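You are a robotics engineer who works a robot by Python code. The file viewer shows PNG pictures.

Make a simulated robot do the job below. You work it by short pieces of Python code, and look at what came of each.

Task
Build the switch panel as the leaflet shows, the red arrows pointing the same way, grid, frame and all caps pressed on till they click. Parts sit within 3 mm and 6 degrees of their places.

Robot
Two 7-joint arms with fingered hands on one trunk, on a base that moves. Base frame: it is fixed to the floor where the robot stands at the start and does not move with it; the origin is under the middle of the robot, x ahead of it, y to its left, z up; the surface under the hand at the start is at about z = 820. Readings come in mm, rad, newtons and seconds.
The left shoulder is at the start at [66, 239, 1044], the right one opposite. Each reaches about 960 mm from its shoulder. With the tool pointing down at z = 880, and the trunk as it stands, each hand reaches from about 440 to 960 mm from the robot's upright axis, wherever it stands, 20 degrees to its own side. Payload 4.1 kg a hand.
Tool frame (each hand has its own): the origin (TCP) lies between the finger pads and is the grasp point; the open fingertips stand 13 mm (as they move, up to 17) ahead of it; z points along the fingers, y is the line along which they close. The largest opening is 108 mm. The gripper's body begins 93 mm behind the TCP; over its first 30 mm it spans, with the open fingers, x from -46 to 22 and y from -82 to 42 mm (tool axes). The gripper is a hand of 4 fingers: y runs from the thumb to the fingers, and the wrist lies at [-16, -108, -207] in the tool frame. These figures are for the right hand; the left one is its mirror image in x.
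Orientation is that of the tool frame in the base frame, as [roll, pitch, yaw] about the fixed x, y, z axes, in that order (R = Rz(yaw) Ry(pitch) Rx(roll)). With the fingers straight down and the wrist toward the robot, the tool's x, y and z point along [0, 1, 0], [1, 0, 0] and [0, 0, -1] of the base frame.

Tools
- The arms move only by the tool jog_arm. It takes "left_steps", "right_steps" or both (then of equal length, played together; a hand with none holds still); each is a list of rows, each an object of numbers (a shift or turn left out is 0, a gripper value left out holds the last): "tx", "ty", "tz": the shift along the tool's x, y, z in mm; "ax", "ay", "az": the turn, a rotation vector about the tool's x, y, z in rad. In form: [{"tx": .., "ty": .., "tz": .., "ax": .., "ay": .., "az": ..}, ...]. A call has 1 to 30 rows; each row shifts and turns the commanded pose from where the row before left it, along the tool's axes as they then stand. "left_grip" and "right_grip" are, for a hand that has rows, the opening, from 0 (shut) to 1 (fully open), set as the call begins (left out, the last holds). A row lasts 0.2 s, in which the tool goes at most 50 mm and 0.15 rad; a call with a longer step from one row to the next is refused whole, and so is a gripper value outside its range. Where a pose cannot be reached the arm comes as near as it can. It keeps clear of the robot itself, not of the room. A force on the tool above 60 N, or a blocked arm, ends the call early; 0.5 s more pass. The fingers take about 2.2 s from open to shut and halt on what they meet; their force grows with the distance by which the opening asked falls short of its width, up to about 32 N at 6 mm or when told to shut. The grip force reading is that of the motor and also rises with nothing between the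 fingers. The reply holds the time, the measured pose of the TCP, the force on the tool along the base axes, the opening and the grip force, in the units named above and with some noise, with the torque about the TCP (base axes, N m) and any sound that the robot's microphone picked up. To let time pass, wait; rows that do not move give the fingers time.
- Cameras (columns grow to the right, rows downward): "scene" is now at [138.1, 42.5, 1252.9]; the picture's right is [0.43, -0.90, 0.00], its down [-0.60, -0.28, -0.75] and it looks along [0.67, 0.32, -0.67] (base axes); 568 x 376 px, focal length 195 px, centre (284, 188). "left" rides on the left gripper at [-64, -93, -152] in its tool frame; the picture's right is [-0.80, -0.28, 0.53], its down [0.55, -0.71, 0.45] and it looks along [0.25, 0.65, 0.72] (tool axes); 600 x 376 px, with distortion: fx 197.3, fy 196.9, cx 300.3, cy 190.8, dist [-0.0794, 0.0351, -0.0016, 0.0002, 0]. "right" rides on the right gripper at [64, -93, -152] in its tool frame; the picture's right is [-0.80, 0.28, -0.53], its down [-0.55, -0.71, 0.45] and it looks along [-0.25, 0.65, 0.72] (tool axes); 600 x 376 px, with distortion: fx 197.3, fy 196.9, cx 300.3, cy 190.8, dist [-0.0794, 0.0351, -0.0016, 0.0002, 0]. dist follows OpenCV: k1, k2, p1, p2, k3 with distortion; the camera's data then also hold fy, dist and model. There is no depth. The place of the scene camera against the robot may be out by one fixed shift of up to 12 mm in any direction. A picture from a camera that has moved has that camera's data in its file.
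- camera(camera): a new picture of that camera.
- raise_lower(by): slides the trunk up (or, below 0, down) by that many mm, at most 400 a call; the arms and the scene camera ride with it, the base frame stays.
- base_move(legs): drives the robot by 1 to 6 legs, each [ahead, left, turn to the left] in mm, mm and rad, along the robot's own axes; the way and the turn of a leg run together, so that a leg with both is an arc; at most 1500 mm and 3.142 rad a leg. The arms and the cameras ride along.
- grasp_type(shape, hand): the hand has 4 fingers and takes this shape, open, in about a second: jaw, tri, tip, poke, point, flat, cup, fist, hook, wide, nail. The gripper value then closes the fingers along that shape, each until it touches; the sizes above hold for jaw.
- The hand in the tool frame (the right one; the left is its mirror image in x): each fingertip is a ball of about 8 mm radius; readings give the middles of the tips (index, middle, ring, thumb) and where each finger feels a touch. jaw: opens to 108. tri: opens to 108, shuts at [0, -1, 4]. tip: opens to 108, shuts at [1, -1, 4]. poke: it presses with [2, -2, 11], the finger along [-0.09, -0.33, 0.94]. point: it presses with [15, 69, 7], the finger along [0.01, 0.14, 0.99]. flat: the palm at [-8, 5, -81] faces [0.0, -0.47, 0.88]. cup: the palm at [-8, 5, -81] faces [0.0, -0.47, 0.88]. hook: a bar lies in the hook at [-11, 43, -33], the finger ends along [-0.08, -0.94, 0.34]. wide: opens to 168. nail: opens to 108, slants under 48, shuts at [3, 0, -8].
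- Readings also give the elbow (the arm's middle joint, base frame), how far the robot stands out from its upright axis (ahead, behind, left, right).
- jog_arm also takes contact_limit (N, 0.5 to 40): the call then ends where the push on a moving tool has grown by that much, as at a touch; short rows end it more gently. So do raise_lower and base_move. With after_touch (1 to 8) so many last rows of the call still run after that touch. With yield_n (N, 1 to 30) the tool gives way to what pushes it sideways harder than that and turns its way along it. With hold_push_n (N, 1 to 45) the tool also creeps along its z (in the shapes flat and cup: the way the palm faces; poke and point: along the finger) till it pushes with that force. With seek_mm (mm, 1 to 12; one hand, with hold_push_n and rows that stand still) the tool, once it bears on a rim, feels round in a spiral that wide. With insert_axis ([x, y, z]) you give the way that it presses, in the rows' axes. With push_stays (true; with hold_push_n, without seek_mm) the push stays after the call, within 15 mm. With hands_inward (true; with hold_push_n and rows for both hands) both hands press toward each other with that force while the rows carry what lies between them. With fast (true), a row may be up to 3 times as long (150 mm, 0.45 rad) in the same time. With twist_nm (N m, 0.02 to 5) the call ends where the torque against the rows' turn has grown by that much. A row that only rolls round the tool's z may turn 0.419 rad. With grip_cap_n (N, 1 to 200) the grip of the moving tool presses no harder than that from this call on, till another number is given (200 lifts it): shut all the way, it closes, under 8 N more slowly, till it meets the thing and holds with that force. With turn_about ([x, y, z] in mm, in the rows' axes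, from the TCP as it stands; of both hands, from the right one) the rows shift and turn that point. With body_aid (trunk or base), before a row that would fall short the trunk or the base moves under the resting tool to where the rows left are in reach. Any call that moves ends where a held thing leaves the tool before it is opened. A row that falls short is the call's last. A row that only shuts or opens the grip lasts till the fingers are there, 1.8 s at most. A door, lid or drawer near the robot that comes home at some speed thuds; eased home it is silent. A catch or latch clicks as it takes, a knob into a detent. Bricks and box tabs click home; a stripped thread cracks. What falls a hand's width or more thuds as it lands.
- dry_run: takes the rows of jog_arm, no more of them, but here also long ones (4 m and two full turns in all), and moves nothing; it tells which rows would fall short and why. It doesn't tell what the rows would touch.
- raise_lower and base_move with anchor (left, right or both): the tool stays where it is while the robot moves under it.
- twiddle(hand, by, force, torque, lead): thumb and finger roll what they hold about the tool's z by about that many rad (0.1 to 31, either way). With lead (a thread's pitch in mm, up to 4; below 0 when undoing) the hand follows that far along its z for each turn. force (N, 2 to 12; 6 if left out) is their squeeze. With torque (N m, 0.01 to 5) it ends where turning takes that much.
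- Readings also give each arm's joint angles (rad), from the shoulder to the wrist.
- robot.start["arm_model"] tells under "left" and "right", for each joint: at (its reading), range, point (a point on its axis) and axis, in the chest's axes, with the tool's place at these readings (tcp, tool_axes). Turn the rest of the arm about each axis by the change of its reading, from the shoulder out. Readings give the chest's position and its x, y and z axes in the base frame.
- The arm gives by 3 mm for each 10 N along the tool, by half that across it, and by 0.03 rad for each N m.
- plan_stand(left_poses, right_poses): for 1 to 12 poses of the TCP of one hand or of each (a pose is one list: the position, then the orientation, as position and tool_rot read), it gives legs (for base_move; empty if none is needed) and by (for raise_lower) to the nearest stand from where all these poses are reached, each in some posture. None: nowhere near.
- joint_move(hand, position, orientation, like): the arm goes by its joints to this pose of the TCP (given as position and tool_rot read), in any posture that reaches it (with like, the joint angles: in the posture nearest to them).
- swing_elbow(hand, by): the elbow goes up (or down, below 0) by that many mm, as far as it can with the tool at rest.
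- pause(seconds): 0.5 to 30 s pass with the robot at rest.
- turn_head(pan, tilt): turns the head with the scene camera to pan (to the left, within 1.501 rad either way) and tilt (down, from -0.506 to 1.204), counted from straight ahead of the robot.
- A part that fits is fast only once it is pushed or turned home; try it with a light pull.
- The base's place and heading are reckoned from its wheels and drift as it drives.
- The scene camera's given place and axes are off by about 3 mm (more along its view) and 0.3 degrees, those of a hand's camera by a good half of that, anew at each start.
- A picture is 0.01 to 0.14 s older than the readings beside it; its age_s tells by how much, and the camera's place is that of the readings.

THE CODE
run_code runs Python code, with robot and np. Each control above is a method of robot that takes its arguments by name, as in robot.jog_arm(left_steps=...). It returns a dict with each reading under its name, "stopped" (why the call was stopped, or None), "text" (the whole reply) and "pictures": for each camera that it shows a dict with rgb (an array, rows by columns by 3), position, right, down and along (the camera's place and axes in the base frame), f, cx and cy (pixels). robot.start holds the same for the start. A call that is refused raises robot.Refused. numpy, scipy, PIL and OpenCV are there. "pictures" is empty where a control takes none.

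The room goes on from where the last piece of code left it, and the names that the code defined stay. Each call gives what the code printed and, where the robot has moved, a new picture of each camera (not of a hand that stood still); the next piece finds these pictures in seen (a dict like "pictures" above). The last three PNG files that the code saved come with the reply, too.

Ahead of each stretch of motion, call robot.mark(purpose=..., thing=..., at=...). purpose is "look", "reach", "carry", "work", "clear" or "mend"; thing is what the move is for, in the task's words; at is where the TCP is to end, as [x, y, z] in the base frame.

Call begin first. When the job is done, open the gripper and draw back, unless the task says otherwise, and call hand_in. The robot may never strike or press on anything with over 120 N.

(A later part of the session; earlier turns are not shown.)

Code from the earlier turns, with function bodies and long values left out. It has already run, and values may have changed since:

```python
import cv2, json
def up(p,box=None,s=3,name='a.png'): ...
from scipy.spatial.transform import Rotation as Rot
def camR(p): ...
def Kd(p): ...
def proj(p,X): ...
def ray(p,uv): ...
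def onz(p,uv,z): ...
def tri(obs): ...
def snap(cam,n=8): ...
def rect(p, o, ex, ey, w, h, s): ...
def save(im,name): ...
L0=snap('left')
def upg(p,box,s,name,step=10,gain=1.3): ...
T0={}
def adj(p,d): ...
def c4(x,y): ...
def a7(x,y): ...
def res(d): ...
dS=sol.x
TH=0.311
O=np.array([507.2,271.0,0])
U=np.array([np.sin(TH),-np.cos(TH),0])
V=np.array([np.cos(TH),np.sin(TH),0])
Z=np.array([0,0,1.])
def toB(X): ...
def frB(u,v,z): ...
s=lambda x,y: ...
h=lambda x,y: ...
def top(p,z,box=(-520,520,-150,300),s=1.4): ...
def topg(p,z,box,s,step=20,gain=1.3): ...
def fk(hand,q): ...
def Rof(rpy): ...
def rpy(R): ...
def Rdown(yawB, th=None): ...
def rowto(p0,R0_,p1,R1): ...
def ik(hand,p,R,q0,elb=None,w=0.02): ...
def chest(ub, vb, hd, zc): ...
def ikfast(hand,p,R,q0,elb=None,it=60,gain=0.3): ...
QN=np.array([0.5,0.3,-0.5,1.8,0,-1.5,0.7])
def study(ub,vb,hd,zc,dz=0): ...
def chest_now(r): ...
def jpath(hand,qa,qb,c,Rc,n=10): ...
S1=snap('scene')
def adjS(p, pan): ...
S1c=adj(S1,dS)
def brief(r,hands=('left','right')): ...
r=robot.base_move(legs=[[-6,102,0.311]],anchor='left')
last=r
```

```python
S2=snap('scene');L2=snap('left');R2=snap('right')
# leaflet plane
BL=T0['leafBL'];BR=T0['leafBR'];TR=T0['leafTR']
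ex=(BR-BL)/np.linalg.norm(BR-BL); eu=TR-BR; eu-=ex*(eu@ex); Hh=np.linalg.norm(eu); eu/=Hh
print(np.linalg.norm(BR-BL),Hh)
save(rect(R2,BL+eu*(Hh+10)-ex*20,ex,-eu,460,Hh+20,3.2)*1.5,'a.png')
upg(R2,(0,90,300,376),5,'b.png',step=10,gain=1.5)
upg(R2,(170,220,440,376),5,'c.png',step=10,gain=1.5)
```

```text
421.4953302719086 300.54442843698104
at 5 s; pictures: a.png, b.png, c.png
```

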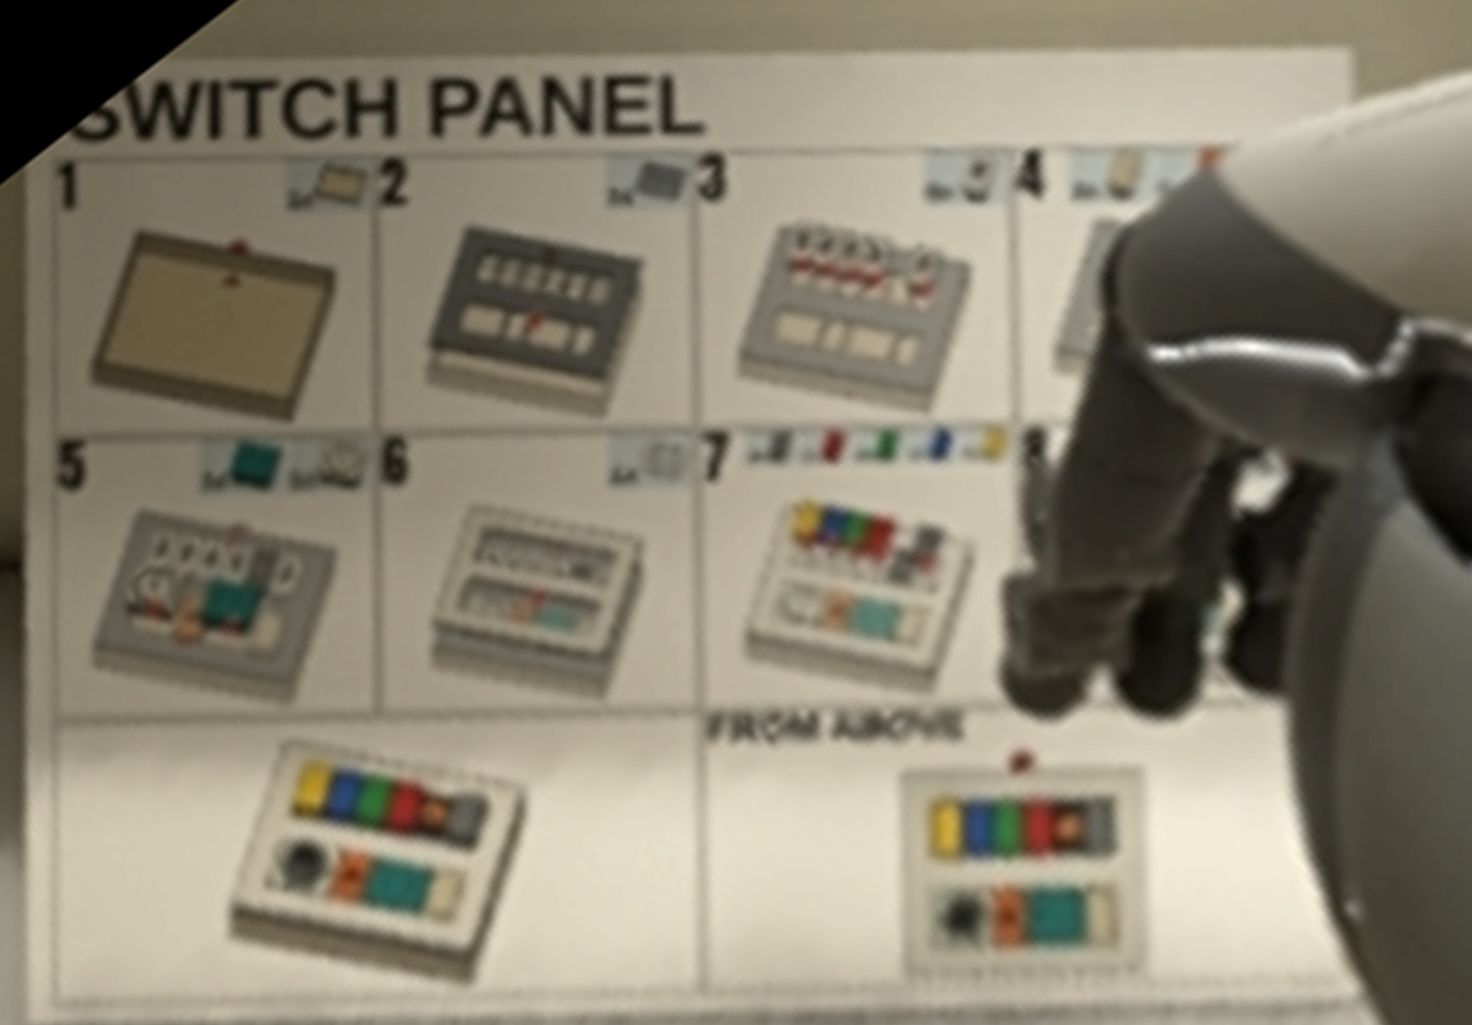

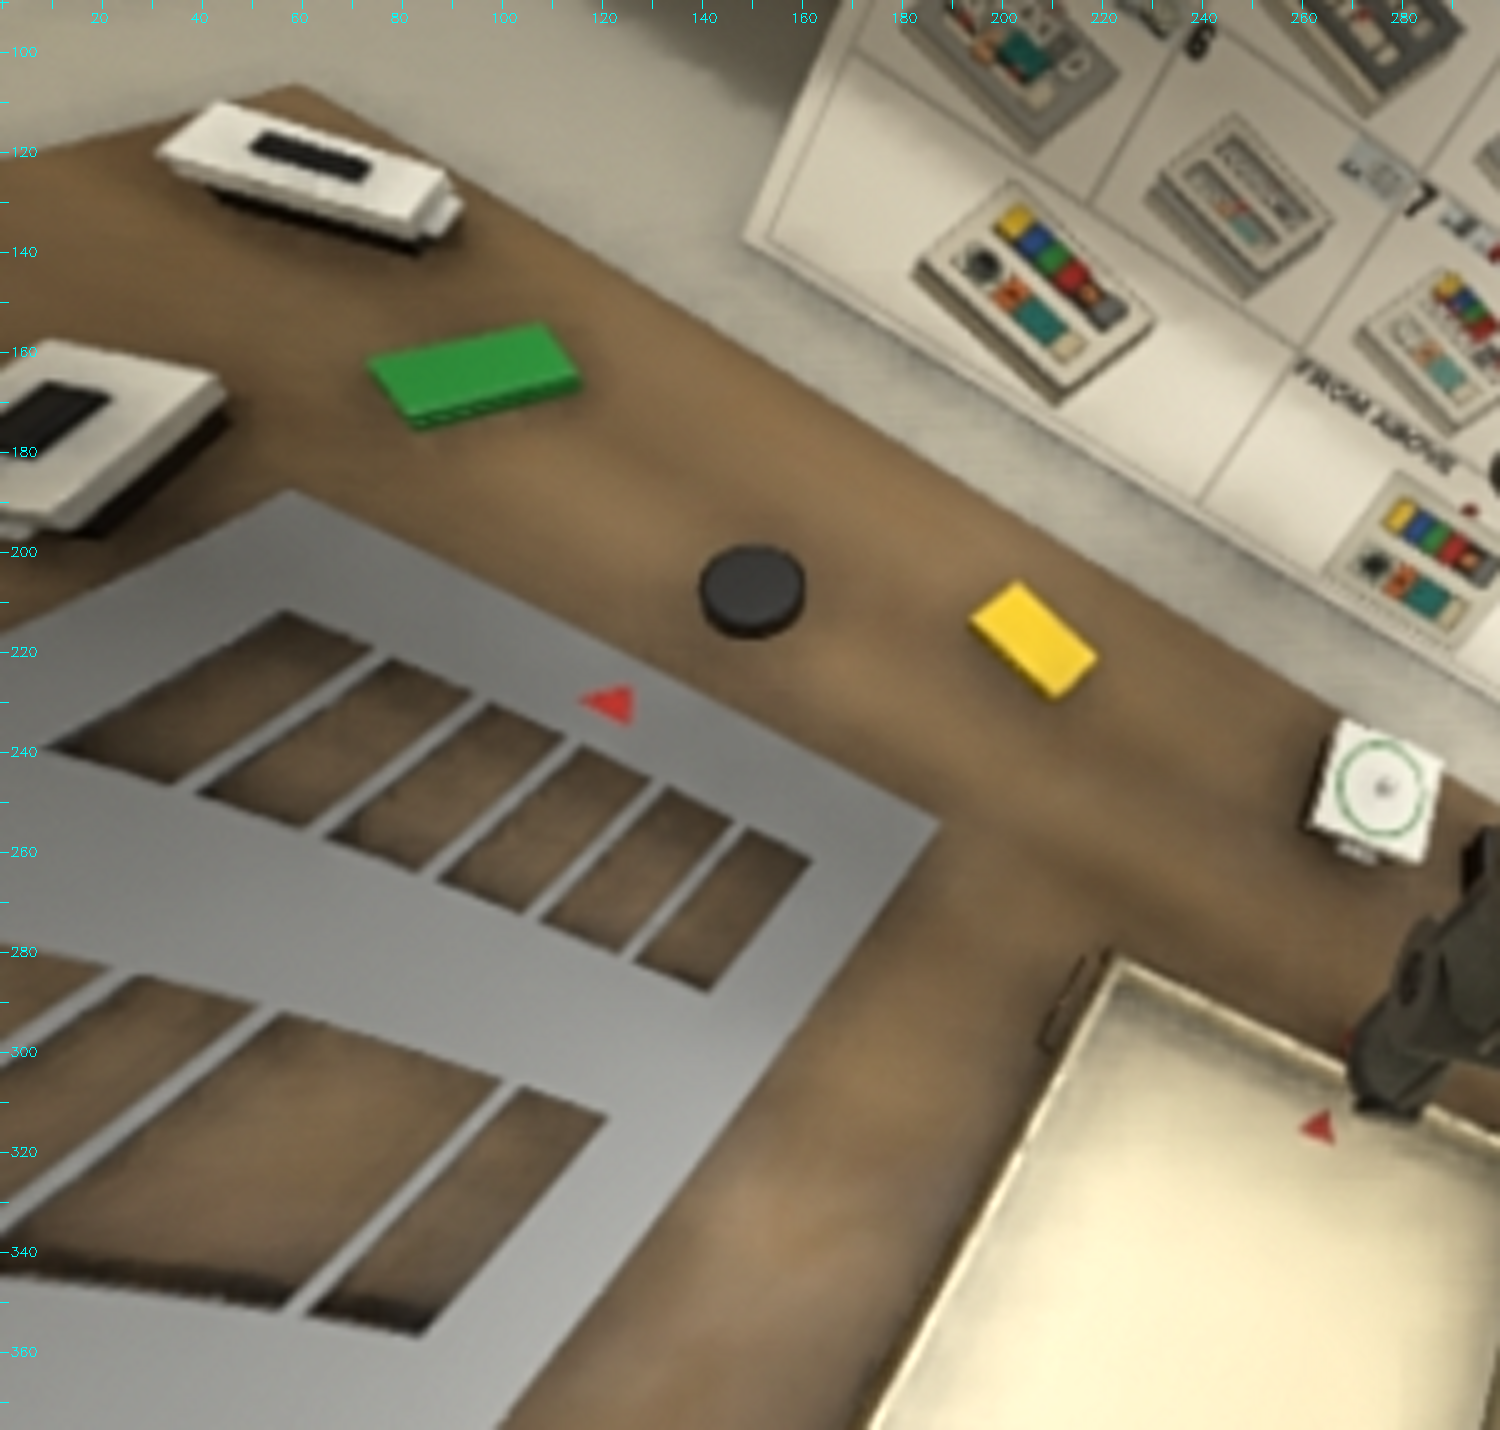

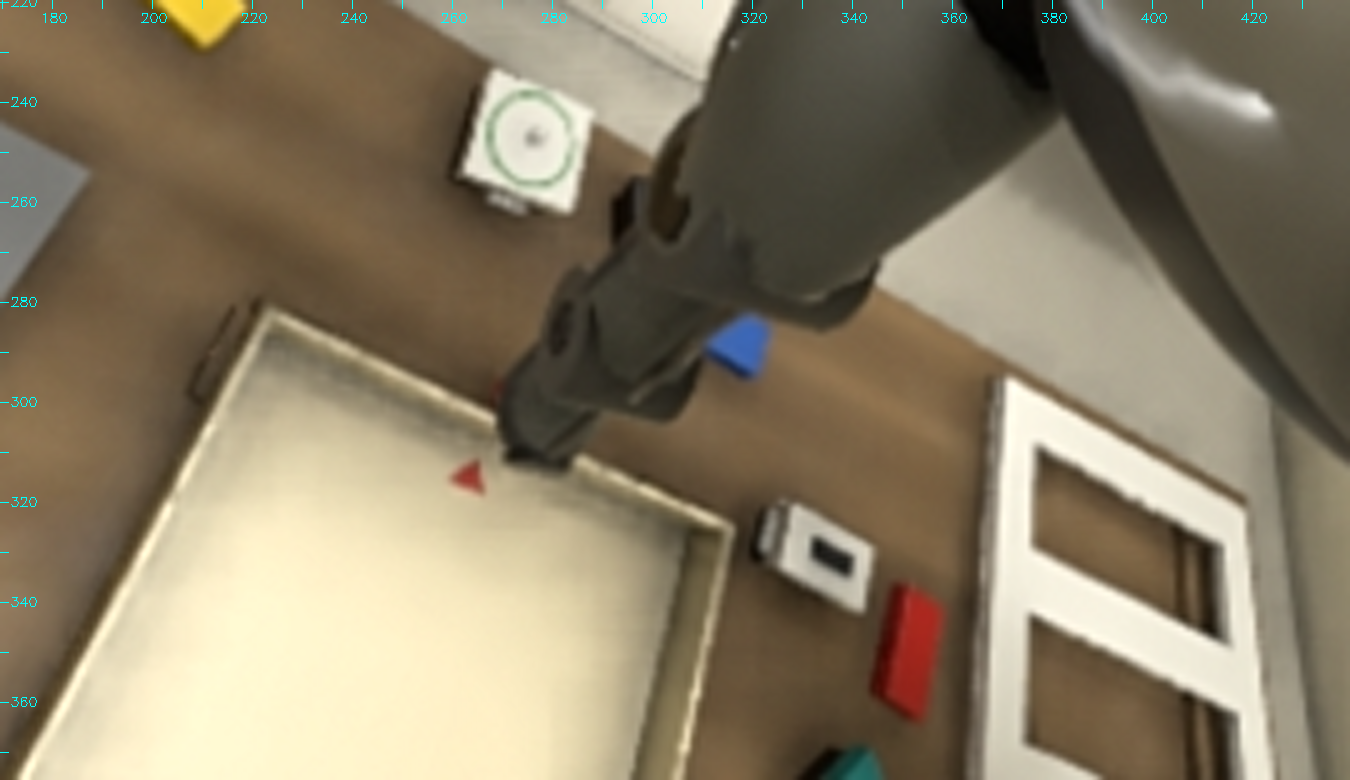

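```python
robot.mark(purpose='reach',thing='grid (trunk to working height)',at=[round(x) for x in last['left_position']])
r=robot.turn_head(pan=0.0,tilt=0.9)
r=robot.raise_lower(by=230,anchor='both')
brief(r);print(r['chest position'],r['chest axes'],r['robot x, y, heading'])
last=r
```

```text
t 11.1 stopped: None
left B [-305.06  -39.96 1139.1 ] yaw -16.8 z-axis [ 0. -0.] F [0.1, 0.0, 1.1] Tq [0.0, -0.01, 0.02] w 107.8 gf 0.1 jaw
   q [-0.709, 2.206, 0.614, 2.386, 1.178, -0.614, 1.1] elbowB [-553. -397. 1468.]
right B [-102.44  109.71 1063.4 ] yaw 0.7 z-axis [ 0. -0.] F [0.0, 0.2, -0.3] Tq [-0.04, 0.01, 0.0] w 107.6 gf 0.0 jaw
   q [1.682, 0.433, -1.438, 1.367, -2.035, 1.283, -1.759] elbowB [ 231.  -82. 1346.]
[-16.9, 101.9, 1271.1] [[0.9478, 0.319, -0.0039], [-0.319, 0.9478, -0.0018], [0.0031, 0.0029, 1.0]] [-21.4, 99.8, 0.323]
at 11 s; pictures: scene
```

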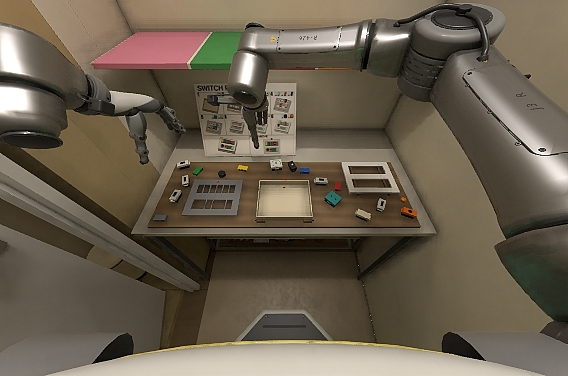

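```python
S3=snap('scene');L3=snap('left');R3=snap('right')
upg(S3,(0,130,284,376),5,'a.png',step=10,gain=1.8)
upg(S2,(150,0,420,340),4,'b.png',step=10,gain=1.6)
upg(S3,(130,140,440,250),5,'c.png',step=10,gain=1.2)
```

```text
at 11 s; pictures: a.png, b.png, c.png
```

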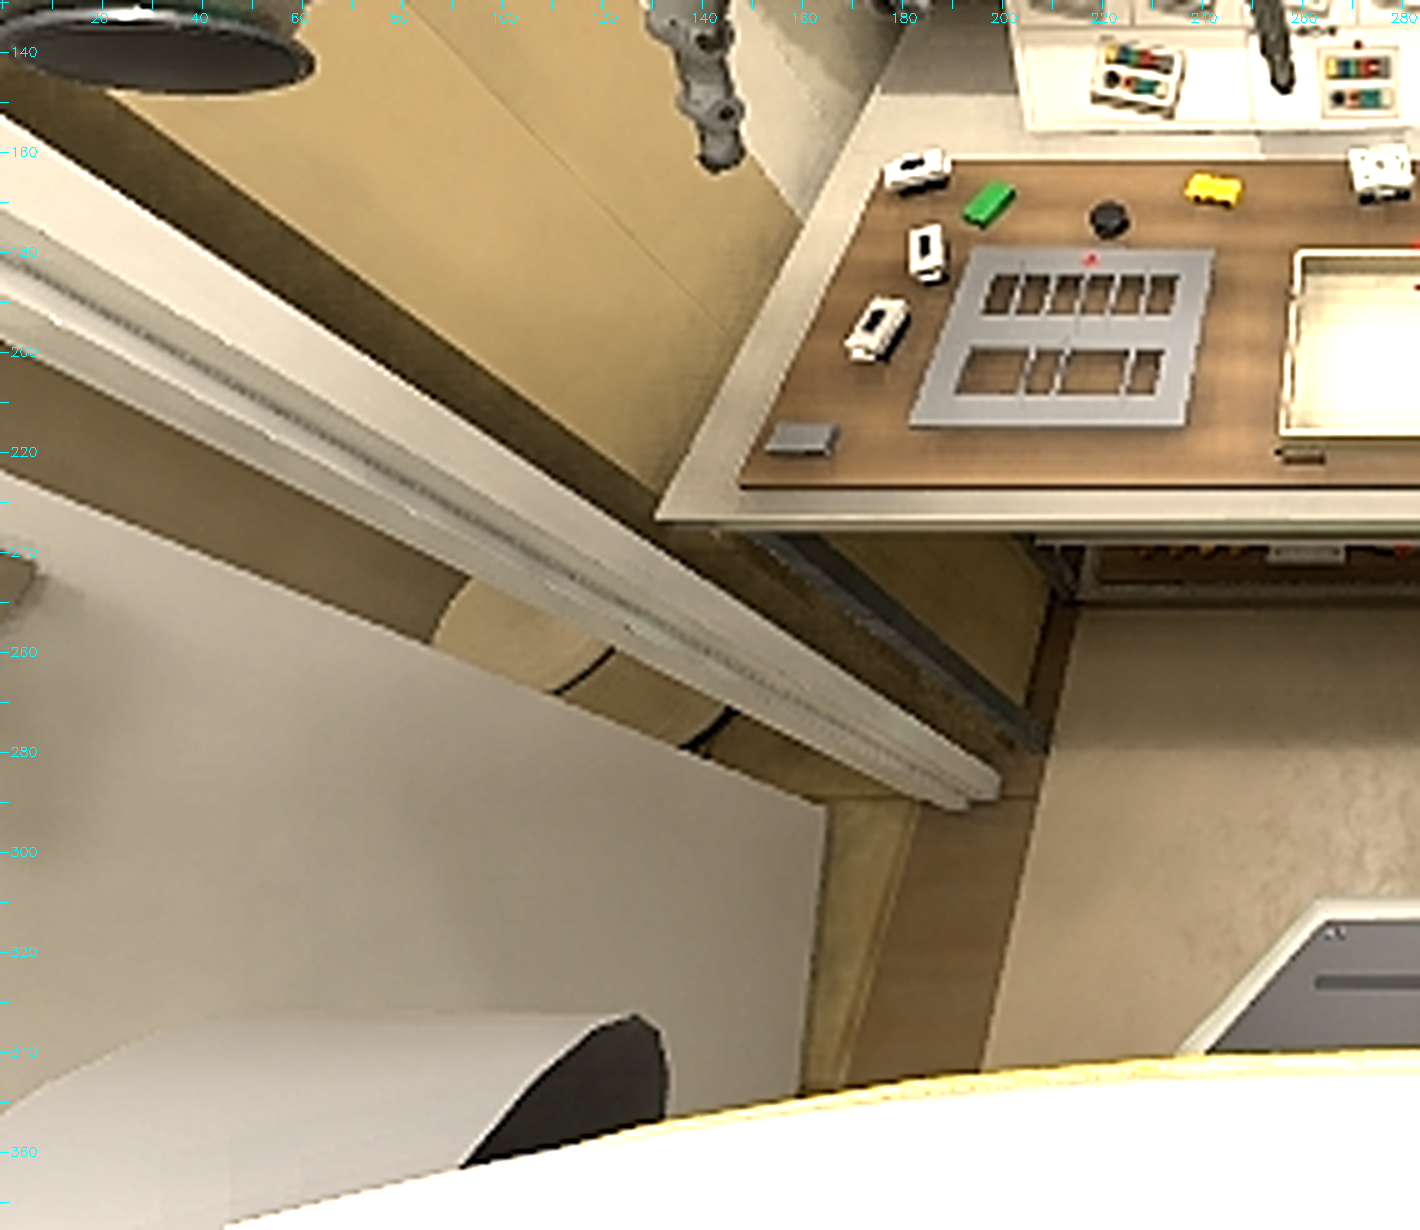

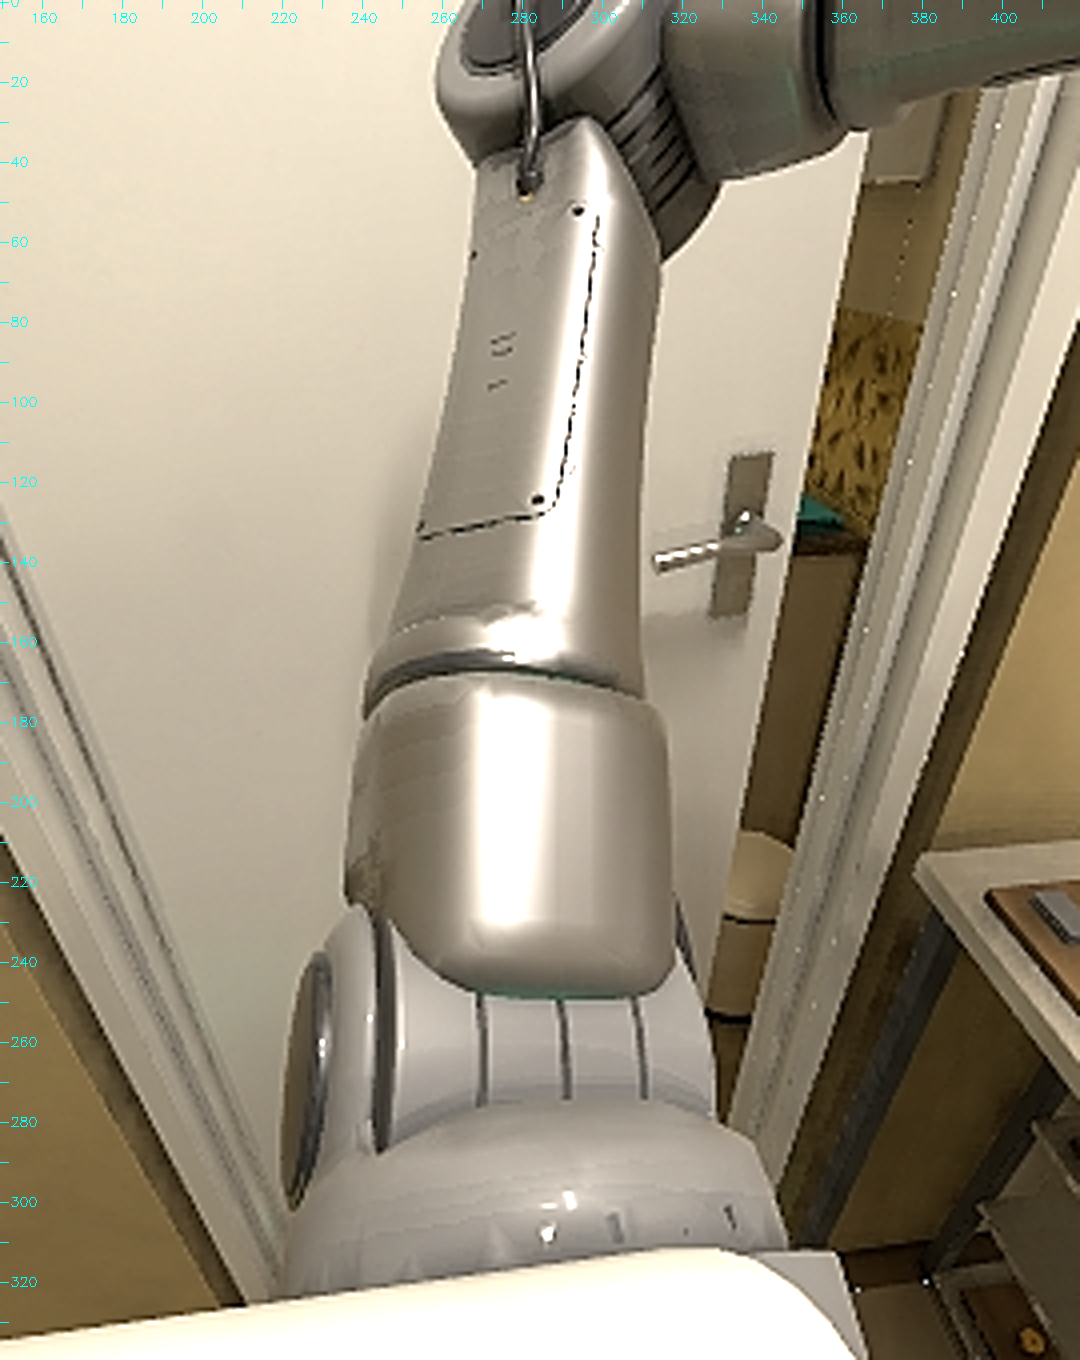

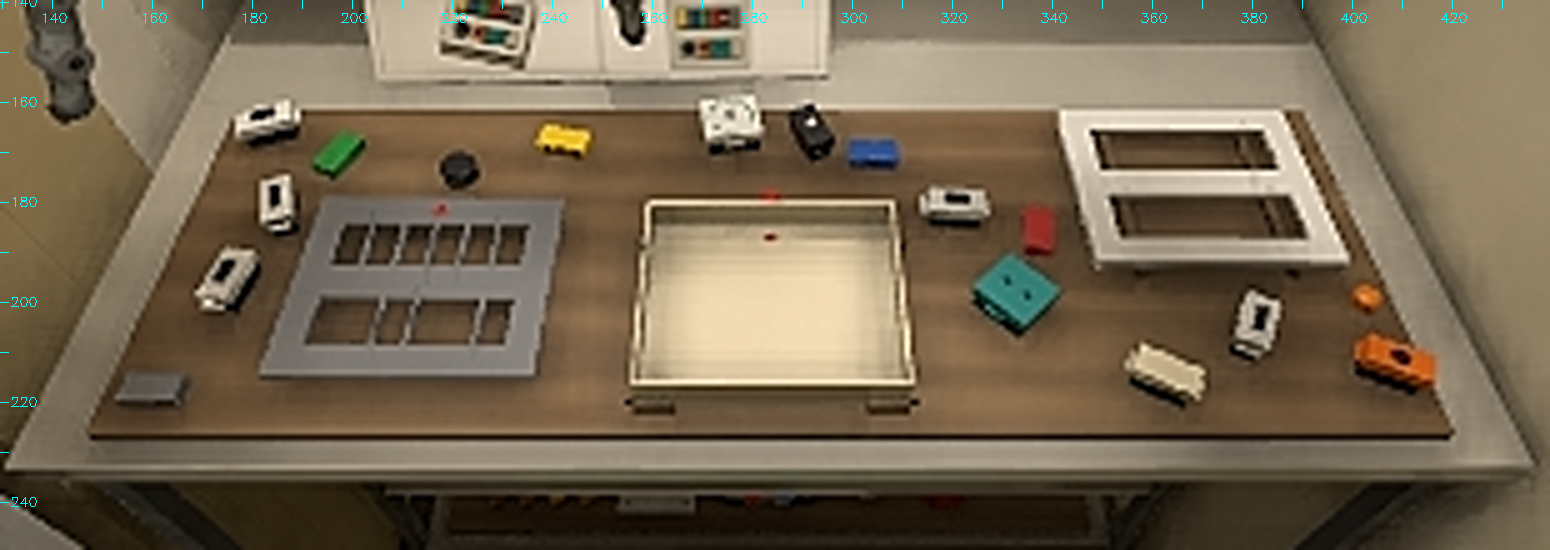

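```python
from scipy.ndimage import map_coordinates, gaussian_filter1d
def rectsegs(u0,u1,v0,v1,z,which='LRNF'):
    d={'L':((u0,v0,z),(u0,v1,z)),'R':((u1,v0,z),(u1,v1,z)),'N':((u0,v0,z),(u1,v0,z)),'F':((u0,v1,z),(u1,v1,z))}
    return [d[k] for k in which]
def place(P,pose):
    # part-local points -> bench -> base; pose=(u,v,yaw,dz[,tiltU,tiltV])
    P=np.asarray(P,float); c,s_=np.cos(pose[2]),np.sin(pose[2])
    u=pose[0]+c*P[...,0]-s_*P[...,1]; v=pose[1]+s_*P[...,0]+c*P[...,1]; z=P[...,2]+pose[3]
    if len(pose)>4: z=z+pose[4]*P[...,0]+pose[5]*P[...,1]
    return O+u[...,None]*U+v[...,None]*V+z[...,None]*Z
def samples(segs,step=3.,margin=2.5):
    idx=[];ts=[]
    for i,(a,b) in enumerate(segs):
        L=np.linalg.norm(np.subtract(b,a)); n=max(1,int((L-2*margin)/step)+1)
        for t in (np.linspace(margin/L,1-margin/L,n) if n>1 else [.5]): idx.append(i);ts.append(t)
    return np.array(idx),np.array(ts)
def segpts(segs,idx,ts):
    S=np.asarray(segs,float); return S[idx,0]*(1-ts[:,None])+S[idx,1]*ts[:,None]
def measure(p,X,X2,rng=3.,thr=4.,mask=None,pol=None):
    a=proj(p,X);b=proj(p,X2);t=b-a;t/=np.linalg.norm(t,axis=1,keepdims=True)+1e-12;n=np.c_[-t[:,1],t[:,0]]
    ss=np.arange(-rng-1.5,rng+1.501,.125); im=p.get('rgbf',p['rgb']).astype(np.float32)
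    if 'spl' not in p:
        from scipy.ndimage import spline_filter
        p['spl']=[spline_filter(im[...,c],order=3) for c in range(3)]
    prof=0
    for k in (-.6,0,.6):
        Q=a[:,None,:]+ss[None,:,None]*n[:,None,:]+k*t[:,None,:]
        prof=prof+np.stack([map_coordinates(p['spl'][c],[Q[...,1],Q[...,0]],order=3,prefilter=False,mode='nearest') for c in range(3)],-1)/3
    g=gaussian_filter1d(prof,3.5,axis=1,order=1)*8
    G=np.linalg.norm(g,axis=2)/np.sqrt(3)
    if pol is not None:
        sg=np.sign(g.sum(2)); G=np.where((pol[:,None]==0)|(sg==pol[:,None]),G,0)
    pk=np.zeros_like(G,bool); pk[:,1:-1]=(G[:,1:-1]>=G[:,:-2])&(G[:,1:-1]>G[:,2:]); pk&=(np.abs(ss)<=rng)[None]
    W=np.where(pk,G*np.exp(-.5*(ss/(rng*.7))**2)[None],0); j=W.argmax(1); i=np.arange(len(j)); j=np.clip(j,1,len(ss)-2)
    d=ss[j]+.125*.5*(G[i,j-1]-G[i,j+1])/(G[i,j-1]-2*G[i,j]+G[i,j+1]-1e-9)
    H,Wd=im.shape[:2]
    dep=(X-p['position'])@p['along']
    ok=(W[i,j]>0)&(G[i,j]>thr)&(a[:,0]>3)&(a[:,0]<Wd-4)&(a[:,1]>3)&(a[:,1]<H-4)&(dep>20)
    if mask is not None:
        ai=np.clip(np.round(a).astype(int),0,[Wd-1,H-1]); ok&=~mask[ai[:,1],ai[:,0]]
    return a+d[:,None]*n,n,ok,G[i,j]
def draw(p,Xs,box=None,s=4,name='a.png',gain=1.3,extra=None,ret=False):
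    allp=np.concatenate([proj(p,X).reshape(-1,2) for X in Xs])
    H,Wd=p['rgb'].shape[:2]
    if box is None:
        lo=np.maximum(allp.min(0)-15,0).astype(int);hi=np.minimum(allp.max(0)+15,[Wd,H]).astype(int);box=(lo[0],lo[1],hi[0],hi[1])
        s=min(12,1400/(box[2]-box[0]),1100/(box[3]-box[1]))
    im=p['rgb'][box[1]:box[3],box[0]:box[2]].astype(np.float32)*gain
    im=np.clip(cv2.resize(im,None,fx=s,fy=s,interpolation=cv2.INTER_CUBIC),0,255).astype(np.uint8).copy()
    cols=[(0,255,0),(255,0,255),(0,255,255),(255,255,0),(255,0,0)]
    for k,X in enumerate(Xs):
        for seg in np.asarray(X).reshape(-1,2,3):
            P=seg[0]+np.linspace(0,1,8)[:,None]*(seg[1]-seg[0]); q=(proj(p,P)-box[:2]+.5)*s
            cv2.polylines(im,[np.round(q*16).astype(np.int32)],False,cols[k%5],1,cv2.LINE_AA,4)
    if extra is not None:
        for q in (np.asarray(extra)-box[:2]+.5)*s: cv2.circle(im,(int(round(q[0])),int(round(q[1]))),2,(255,0,0),-1)
    if ret: return im
    save(im,name)
def gridsegs(W=199,D=166,pitch=25.3,rib=3.8,wl=42,row=36.5):
    S=rectsegs(-W/2,W/2,-D/2,D/2,0)
    for i in range(6): S+=rectsegs((i-3)*pitch+rib/2,(i-2)*pitch-rib/2,row-wl/2,row+wl/2,0)
    for a,b in [(0,2),(2,3),(3,5),(5,6)]: S+=rectsegs((a-3)*pitch+rib/2,(b-3)*pitch-rib/2,-row-wl/2,-row+wl/2,0)
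    return S
# rough bench frame in the new reckoning: from the left camera, which did not move in the room
dR=camR(L3).T@camR(L0); dth=np.arctan2(dR[1,0],dR[0,0]); print('dth',dth)
O_old,TH_old=O.copy(),TH
Rz=Rot.from_euler('z',dth).as_matrix()
O=Rz@(O_old-L0['position'])+L3['position'];O[2]=0;TH=TH_old+dth
U=np.array([np.sin(TH),-np.cos(TH),0]); V=np.array([np.cos(TH),np.sin(TH),0]); print(O,TH)
gp=[-269,16.5,0,843]
tray=rectsegs(-98.5,98.5,-83,83,0)
draw(L3,[place(gridsegs(),gp),place(tray,[0,0,0,859])],name='a.png')
draw(R3,[place(gridsegs(),gp),place(tray,[0,0,0,859])],name='b.png')
dS3=np.r_[Rot.from_euler('z',0.323).as_matrix()@dS[:3],dS[3:]]
S3c=adj(S3,dS3)
draw(S3c,[place(gridsegs(),gp),place(tray,[0,0,0,859])],name='c.png')
for uv in [(826/5-.5,130+806/5-.5),(800/5-.5,130+1093/5-.5),(1000/5-.5,130+797/5-.5),(968/5-.5,130+808/5-.5)]: print(toB(onz(S3c,uv,5)[0]))
```

```text
dth 0.01688566493990829
[507.61 278.2    0.  ] 0.3278856649399083
[-791.93 -153.66    5.  ]
[-711.12 -449.19    5.  ]
[-563.56 -143.53    5.  ]
[-602.55 -156.63    5.  ]
at 11 s; pictures: a.png, b.png, c.png
```

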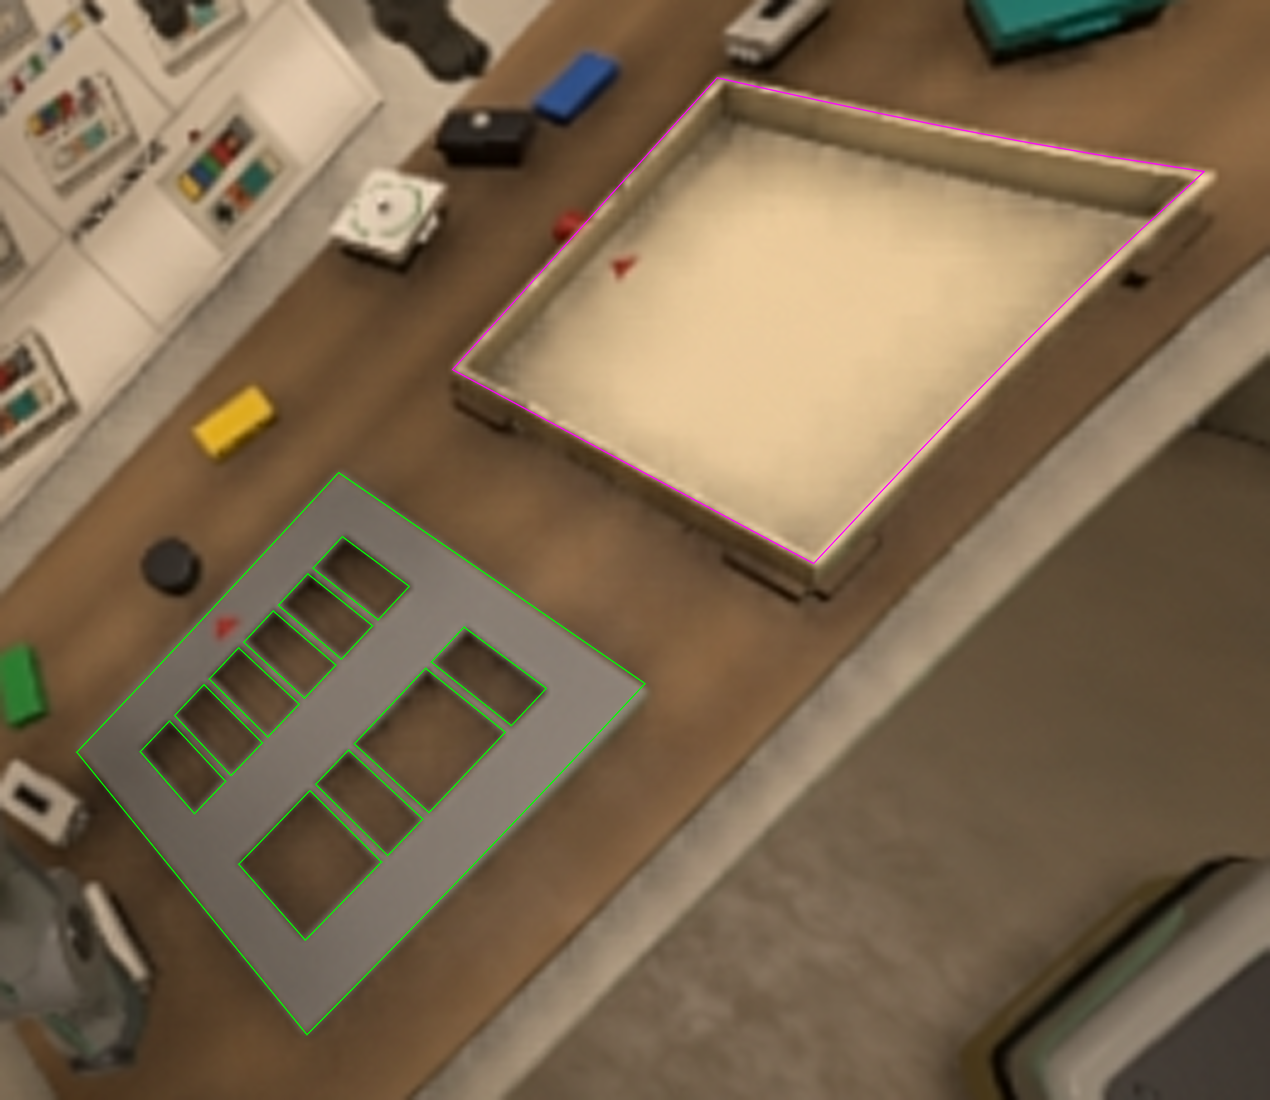

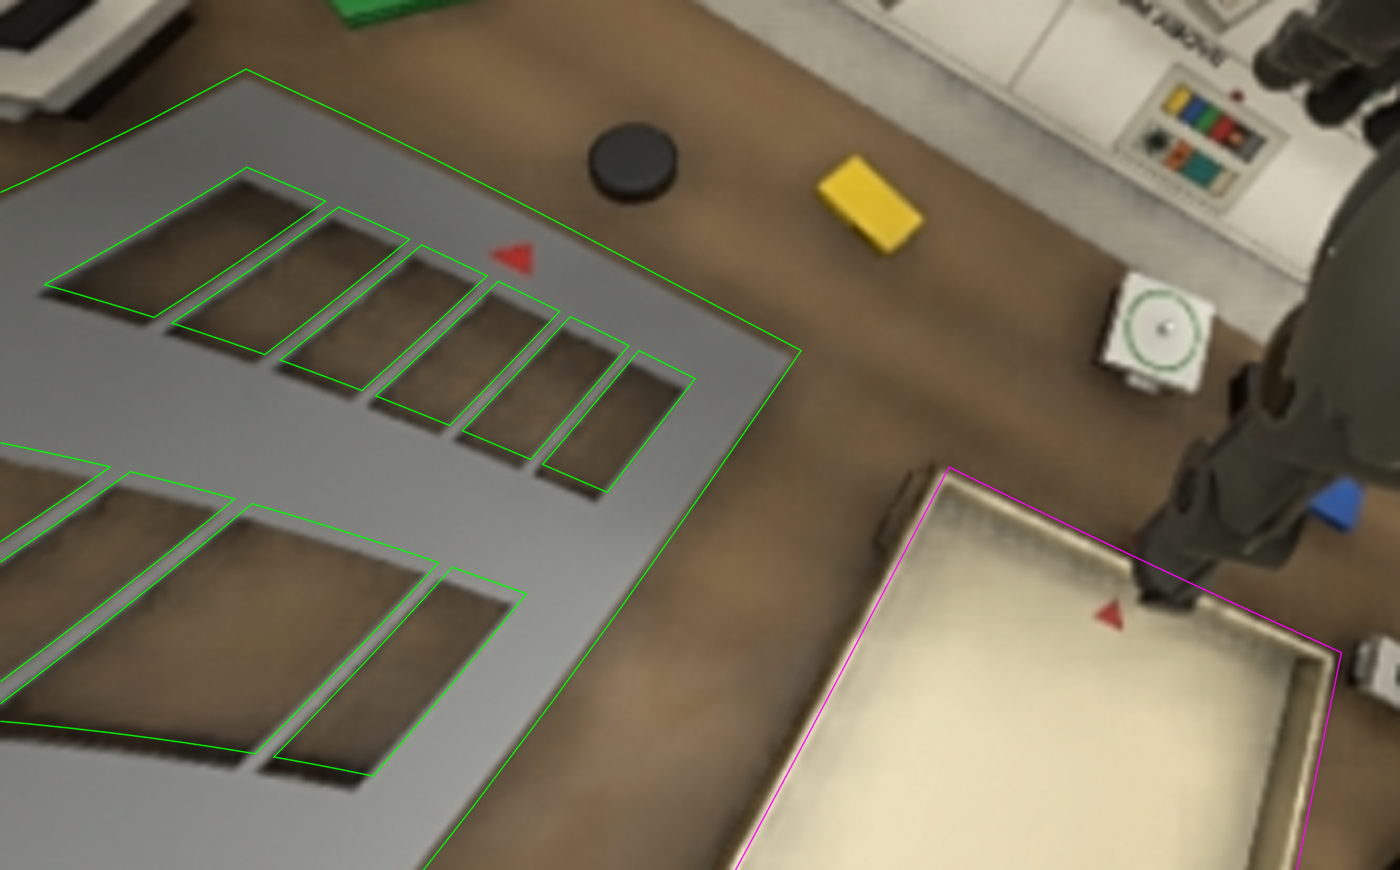

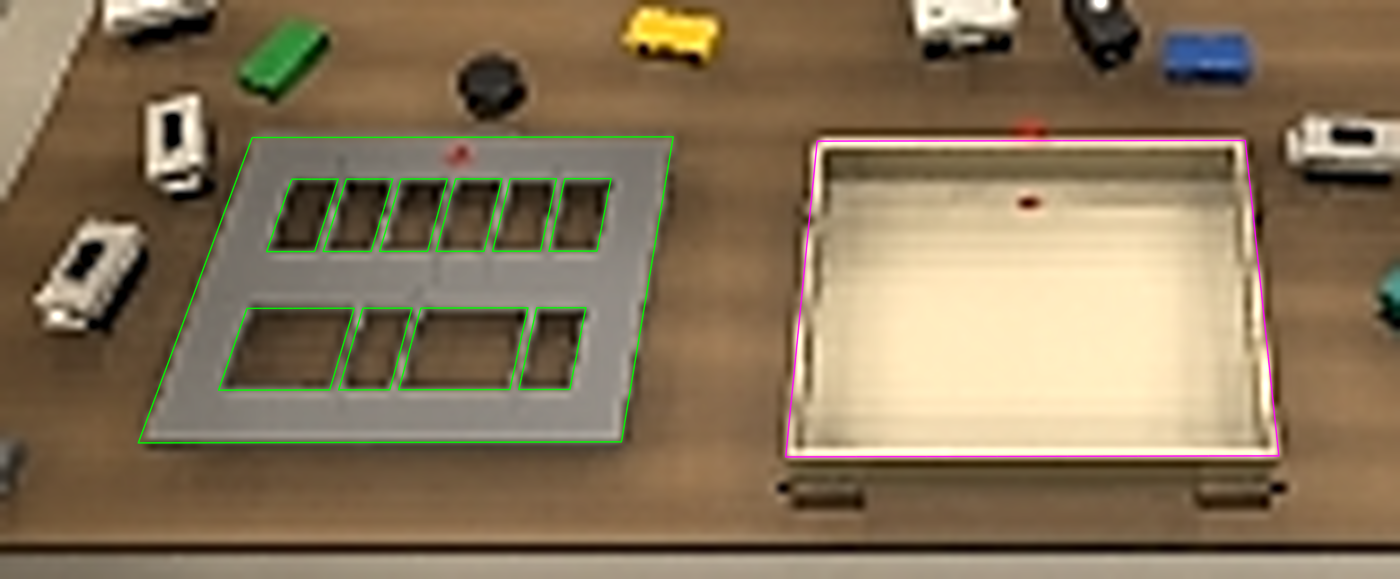

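```python
c,Rc=chest_now(last); print(toB(c))
qa=np.array(last['left_joint angles'])
dn=np.array([0.968,0.25]);d0=np.array([-711,-449.])
for el in [[250,330,-330.],[250,400,-260.],[280,440,-200.]]:
    qL,e,P=ikfast('left',Rc.T@(frB(-251,50,930)-c),Rc.T@Rdown(0),QN,elb=np.array(el),it=150);print(qL,e,toB(c+Rc@P[3]))
    ds=[]
    for t in np.linspace(0,1,21):
        P=fk('left',qa+(qL-qa)*t)[2]; eb=toB(c+Rc@P[3]); ds.append((eb[:2]-d0)@dn)
    print(np.round(ds))
qL,e,P=ikfast('left',Rc.T@(frB(-251,50,930)-c),Rc.T@Rdown(0),QN,elb=np.array([250,350,-300.]),it=150)
jpath('left',qa,qL,c,Rc)
```

```text
[  -2.01 -553.34 1271.1 ]
[ 0.34  0.29 -0.21  2.04  0.16 -1.67  0.4 ] 1.681592907962544e-06 [-332.35 -322.24  934.66]
[172. 148. 126. 108.  93.  82.  75.  72.  74.  80.  91. 106. 125. 148. 175. 206. 240. 277. 315. 356. 398.]
[ 0.37  0.58 -0.43  2.08  0.32 -1.57  0.71] 3.1627467414655334e-06 [-424.33 -314.99  979.06]
[172. 151. 132. 115. 101.  90.  82.  77.  75.  77.  82.  91. 103. 119. 138. 160. 185. 213. 244. 277. 311.]
[ 0.46  0.81 -0.65  2.1   0.43 -1.45  0.96] 3.20873073709019e-06 [-487.83 -299.45 1041.55]
[172. 154. 137. 122. 108.  98.  89.  83.  79.  79.  81.  86.  94. 104. 118. 135. 154. 175. 199. 225. 253.]
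0.0 tcp [-296.  -40. 1142.] cam [-264. -148. 1294.] wr [-345. -138. 1348.] elb [-549. -386. 1469.] 0
0.1 tcp [-374.  -25. 1162.] cam [-323. -145. 1299.] wr [-402. -151. 1357.] elb [-583. -433. 1430.] 78
0.2 tcp [-444.  -22. 1165.] cam [-374. -145. 1290.] wr [-450. -165. 1350.] elb [-607. -469. 1376.] 145
0.3 tcp [-499.  -26. 1149.] cam [-415. -146. 1268.] wr [-488. -177. 1327.] elb [-620. -493. 1311.] 200
0.4 tcp [-534.  -30. 1116.] cam [-441. -144. 1235.] wr [-511. -182. 1293.] elb [-621. -502. 1241.] 239
0.5 tcp [-545.  -29. 1072.] cam [-448. -135. 1195.] wr [-517. -177. 1252.] elb [-609. -496. 1170.] 258
0.6 tcp [-531.  -20. 1024.] cam [-434. -120. 1153.] wr [-504. -161. 1209.] elb [-583. -476. 1102.] 254
0.7 tcp [-491.   -5.  980.] cam [-399.  -99. 1116.] wr [-471. -138. 1171.] elb [-544. -445. 1042.] 224
0.8 tcp [-427.   15.  946.] cam [-344.  -76. 1089.] wr [-419. -109. 1144.] elb [-493. -405.  995.] 170
0.9 tcp [-346.   36.  928.] cam [-272.  -55. 1077.] wr [-350.  -80. 1132.] elb [-432. -363.  962.] 93
1.0 tcp [-251.   50.  930.] cam [-187.  -43. 1082.] wr [-267.  -58. 1137.] elb [-362. -321.  945.] 0
at 11 s; pictures: none, as the robot has not moved
```

```python
HP=np.array([[x,y,z] for x in (-51,25) for y in (-70,78) for z in (12,-60)]+[[x,y,-123] for x in (-46,22) for y in (-82,42)]+[[64,-93,-152],[90,-110,-175],[90,-80,-140]],float)
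def handpts(hand,p,R):
    h_=HP*([-1,1,1] if hand=='left' else 1); return p+h_@R.T
def roomclear(B):
    u,v,z=B[...,0],B[...,1],B[...,2]
    right=540-u
    left=np.where(v>-190,u+540,np.minimum((B[...,:2]-d0)@dn,np.hypot(np.maximum(u+540,0),v+190)))
    shelf=np.hypot(np.maximum(175-v,0),np.maximum(np.maximum(1205-z,z-1245),0))
    table=np.hypot(np.maximum(-128-v,0),np.maximum(z-865,0))
    leaf=(260+(z-825)*.58-v)*.865
    return np.stack([right,left,shelf,table,leaf],-1)
def pathcheck(hand,qa,qb,c,Rc,n=20):
    pa=fk(hand,qa)[0];pb=fk(hand,qb)[0];d=pb-pa;hc=[];ec=[];wc=[];dev=[];zs=[]
    for t in np.linspace(0,1,n+1):
        p,R,P,A=fk(hand,qa+(qb-qa)*t)
        tt=np.clip((p-pa)@d/(d@d+1e-9),0,1);dev.append(np.linalg.norm(p-pa-tt*d));zs.append(p[2])
        hc.append(roomclear(toB(handpts(hand,c+Rc@p,Rc@R))).min(0));ec.append(roomclear(toB(c+Rc@P[3])));wc.append(roomclear(toB(c+Rc@P[5])))
    return dict(dev=round(max(dev)),sink=round(min(pa[2],pb[2])-min(zs)),hand=np.round(np.min(hc,0)),elb=np.round(np.min(ec,0)),wr=np.round(np.min(wc,0)))
for tgt in [(-251,50,940),(-200,30,960)]:
  for el in [[250,400,-260.],[280,440,-200.],[280,500,-120.],[300,520,-50.],[320,520,30.],[350,480,100.]]:
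    qL,e,P=ikfast('left',Rc.T@(frB(*tgt)-c),Rc.T@Rdown(0),QN,elb=np.array(el),it=200)
    print(tgt,qL,round(e),np.round(toB(c+Rc@P[3])),pathcheck('left',qa,qL,c,Rc))
```

```text
(-251, 50, 940) [ 0.39  0.57 -0.41  2.09  0.33 -1.6   0.7 ] 0 [-422. -311.  980.] {'dev': 236, 'sink': 2, 'hand': array([701., -47., 122.,  60., 166.]), 'elb': array([962.,  75., 535., 216., 571.]), 'wr': array([807.,  37., 240., 279., 437.])}
(-251, 50, 940) [ 0.47  0.8  -0.62  2.11  0.44 -1.48  0.95] 0 [-486. -297. 1041.] {'dev': 213, 'sink': 0, 'hand': array([701., -22., 123.,  63., 166.]), 'elb': array([1026.,   79.,  500.,  244.,  590.]), 'wr': array([807.,  51., 240., 282., 437.])}
(-251, 50, 940) [ 0.69  1.06 -0.99  2.14  0.52 -1.28  1.25] 0 [-534. -270. 1140.] {'dev': 187, 'sink': 0, 'hand': array([701.,   2., 123.,  63., 166.]), 'elb': array([1074.,   81.,  450.,  309.,  617.]), 'wr': array([807.,  65., 240., 282., 437.])}
(-251, 50, 940) [ 0.95  1.18 -1.36  2.15  0.52 -1.12  1.48] 0 [-543. -246. 1218.] {'dev': 172, 'sink': 0, 'hand': array([701.,  12., 123.,  63., 166.]), 'elb': array([1083.,   56.,  421.,  372.,  635.]), 'wr': array([807.,  70., 240., 282., 437.])}
(-251, 50, 940) [ 1.29  1.22 -1.82  2.14  0.47 -0.95  1.73] 0 [-528. -218. 1296.] {'dev': 159, 'sink': 0, 'hand': array([701.,  20., 124.,  61., 166.]), 'elb': array([1068.,   31.,  397.,  430.,  650.]), 'wr': array([807.,  71., 240., 282., 437.])}
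(-251, 50, 940) [ 1.63  1.14 -2.28  2.11  0.35 -0.78  2.05] 0 [-489. -189. 1369.] {'dev': 147, 'sink': 4, 'hand': array([701.,  26., 124.,  46., 166.]), 'elb': array([1029.,   33.,  385.,  449.,  661.]), 'wr': array([807.,  70., 240., 278., 437.])}
(-200, 30, 960) [ 0.45  0.56 -0.54  2.18  0.31 -1.71  0.84] 0 [-414. -289.  988.] {'dev': 221, 'sink': 8, 'hand': array([650., -28., 124.,  74., 192.]), 'elb': array([954.,  76., 512., 203., 557.]), 'wr': array([756.,  54., 256., 293., 464.])}
(-200, 30, 960) [ 0.55  0.77 -0.73  2.2   0.42 -1.6   1.08] 0 [-471. -270. 1047.] {'dev': 200, 'sink': 3, 'hand': array([650.,  -6., 124.,  78., 193.]), 'elb': array([1011.,   80.,  473.,  231.,  570.]), 'wr': array([756.,  67., 256., 300., 464.])}
(-200, 30, 960) [ 0.76  0.99 -1.04  2.23  0.51 -1.42  1.35] 0 [-513. -243. 1137.] {'dev': 177, 'sink': 0, 'hand': array([650.,  14., 125.,  81., 193.]), 'elb': array([1053.,   60.,  424.,  296.,  592.]), 'wr': array([756.,  79., 256., 302., 464.])}
(-200, 30, 960) [ 0.99  1.1  -1.35  2.24  0.53 -1.28  1.55] 0 [-522. -222. 1210.] {'dev': 162, 'sink': 0, 'hand': array([650.,  25., 125.,  81., 193.]), 'elb': array([1062.,   37.,  397.,  358.,  610.]), 'wr': array([756.,  83., 256., 302., 464.])}
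(-200, 30, 960) [ 1.29  1.15 -1.73  2.24  0.51 -1.12  1.76] 0 [-512. -200. 1287.] {'dev': 149, 'sink': 0, 'hand': array([650.,  34., 125.,  78., 193.]), 'elb': array([1052.,   30.,  377.,  414.,  629.]), 'wr': array([756.,  85., 255., 302., 464.])}
(-200, 30, 960) [ 1.6   1.1  -2.13  2.22  0.44 -0.95  2.01] 0 [-479. -178. 1360.] {'dev': 136, 'sink': 3, 'hand': array([650.,  40., 125.,  68., 193.]), 'elb': array([1019.,   29.,  371.,  439.,  647.]), 'wr': array([756.,  84., 256., 301., 463.])}
at 11 s; pictures: none, as the robot has not moved
```

```python
from scipy.spatial.transform import Slerp
def simjog(hand,q,p1,R1,c,Rc,n=12):
    p0,R0_,_,_=fk(hand,q); p1=Rc.T@(p1-c);R1=Rc.T@R1
    sl=Slerp([0,1],Rot.from_matrix([R0_,R1]));ec=[];emax=0
    for t in np.linspace(0,1,n+1)[1:]:
        q,e,P=ikfast(hand,p0+(p1-p0)*t,sl(t).as_matrix(),q,it=6);emax=max(e,emax)
        ec.append(roomclear(toB(c+Rc@P[3])))
    return q,emax,np.min(ec,0),toB(c+Rc@P[3])
qLend,e,P=ikfast('left',Rc.T@(frB(-251,50,935)-c),Rc.T@Rdown(0),QN,elb=np.array([250,380,-280.]),it=200)
out=[]
for u in (-250,-150,-50):
  for v in (-200,-120,-40):
    for z in (960,1050):
      for yw in (-50,-17,15):
        q,e,ec,eb=simjog('left',qa,frB(u,v,z),Rdown(np.radians(yw)),c,Rc,8)
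        if e>3: continue
        pc=pathcheck('left',q,qLend,c,Rc,10)
        out.append((min(pc['hand'][1],pc['elb'][1]-20,pc['wr'][1]-45),u,v,z,yw,q,np.round(eb),ec[1].round(),pc))
out.sort(key=lambda x:-x[0])
for o in out[:14]: print(o)
print(len(out))
```

```text
(np.float64(-35.0), -250, -120, 1050, -50, array([-0.95,  2.22,  0.54,  2.49,  0.88, -0.29,  0.79]), array([-556., -369., 1444.]), np.float64(164.0), {'dev': 270, 'sink': 5, 'hand': array([701., -35., 159.,  49., 163.]), 'elb': array([937.,  70., 547., 212., 567.]), 'wr': array([807.,  44., 241., 267., 434.])})
(np.float64(-75.0), -250, -40, 1050, -50, array([-0.95,  2.44,  0.53,  2.26,  1.11, -0.11,  0.68]), array([-504., -309., 1475.]), np.float64(124.0), {'dev': 307, 'sink': 10, 'hand': array([701., -75., 106.,  45., 163.]), 'elb': array([937.,  74., 535., 212., 567.]), 'wr': array([807.,   9., 241., 264., 434.])})
(np.float64(-100.0), -150, -120, 1050, -50, array([-1.15,  2.45,  0.79,  2.49,  0.51, -0.42,  1.32]), array([-507., -287., 1444.]), np.float64(102.0), {'dev': 374, 'sink': 0, 'hand': array([ 614., -100.,  108.,   53.,  163.]), 'elb': array([937.,  70., 503., 212., 567.]), 'wr': array([783.,  40., 241., 270., 434.])})
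(np.float64(-129.0), -150, -40, 1050, -50, array([-1.14,  2.57,  0.81,  2.26,  0.74, -0.27,  1.16]), array([-474., -257., 1452.]), np.float64(94.0), {'dev': 402, 'sink': 6, 'hand': array([ 615., -129.,   63.,   48.,  163.]), 'elb': array([937.,  71., 480., 212., 567.]), 'wr': array([784.,  10., 241., 266., 434.])})
(np.float64(-138.0), -250, -40, 1050, -17, array([-1.13,  2.37,  0.73,  2.36,  0.57, -0.6 ,  1.62]), array([-526., -311., 1442.]), np.float64(122.0), {'dev': 354, 'sink': 8, 'hand': array([ 701., -138.,  114.,   47.,  163.]), 'elb': array([937.,  71., 525., 212., 567.]), 'wr': array([807.,  23., 241., 265., 434.])})
(np.float64(-152.0), -250, -40, 1050, 15, array([-1.07,  2.53,  0.74,  2.43,  0.71, -1.  ,  2.17]), array([-481., -272., 1463.]), np.float64(101.0), {'dev': 359, 'sink': 5, 'hand': array([ 675., -152.,  113.,   52.,  163.]), 'elb': array([937.,  72., 497., 212., 567.]), 'wr': array([778.,  35., 241., 271., 434.])})
6
at 11 s; pictures: none, as the robot has not moved
```

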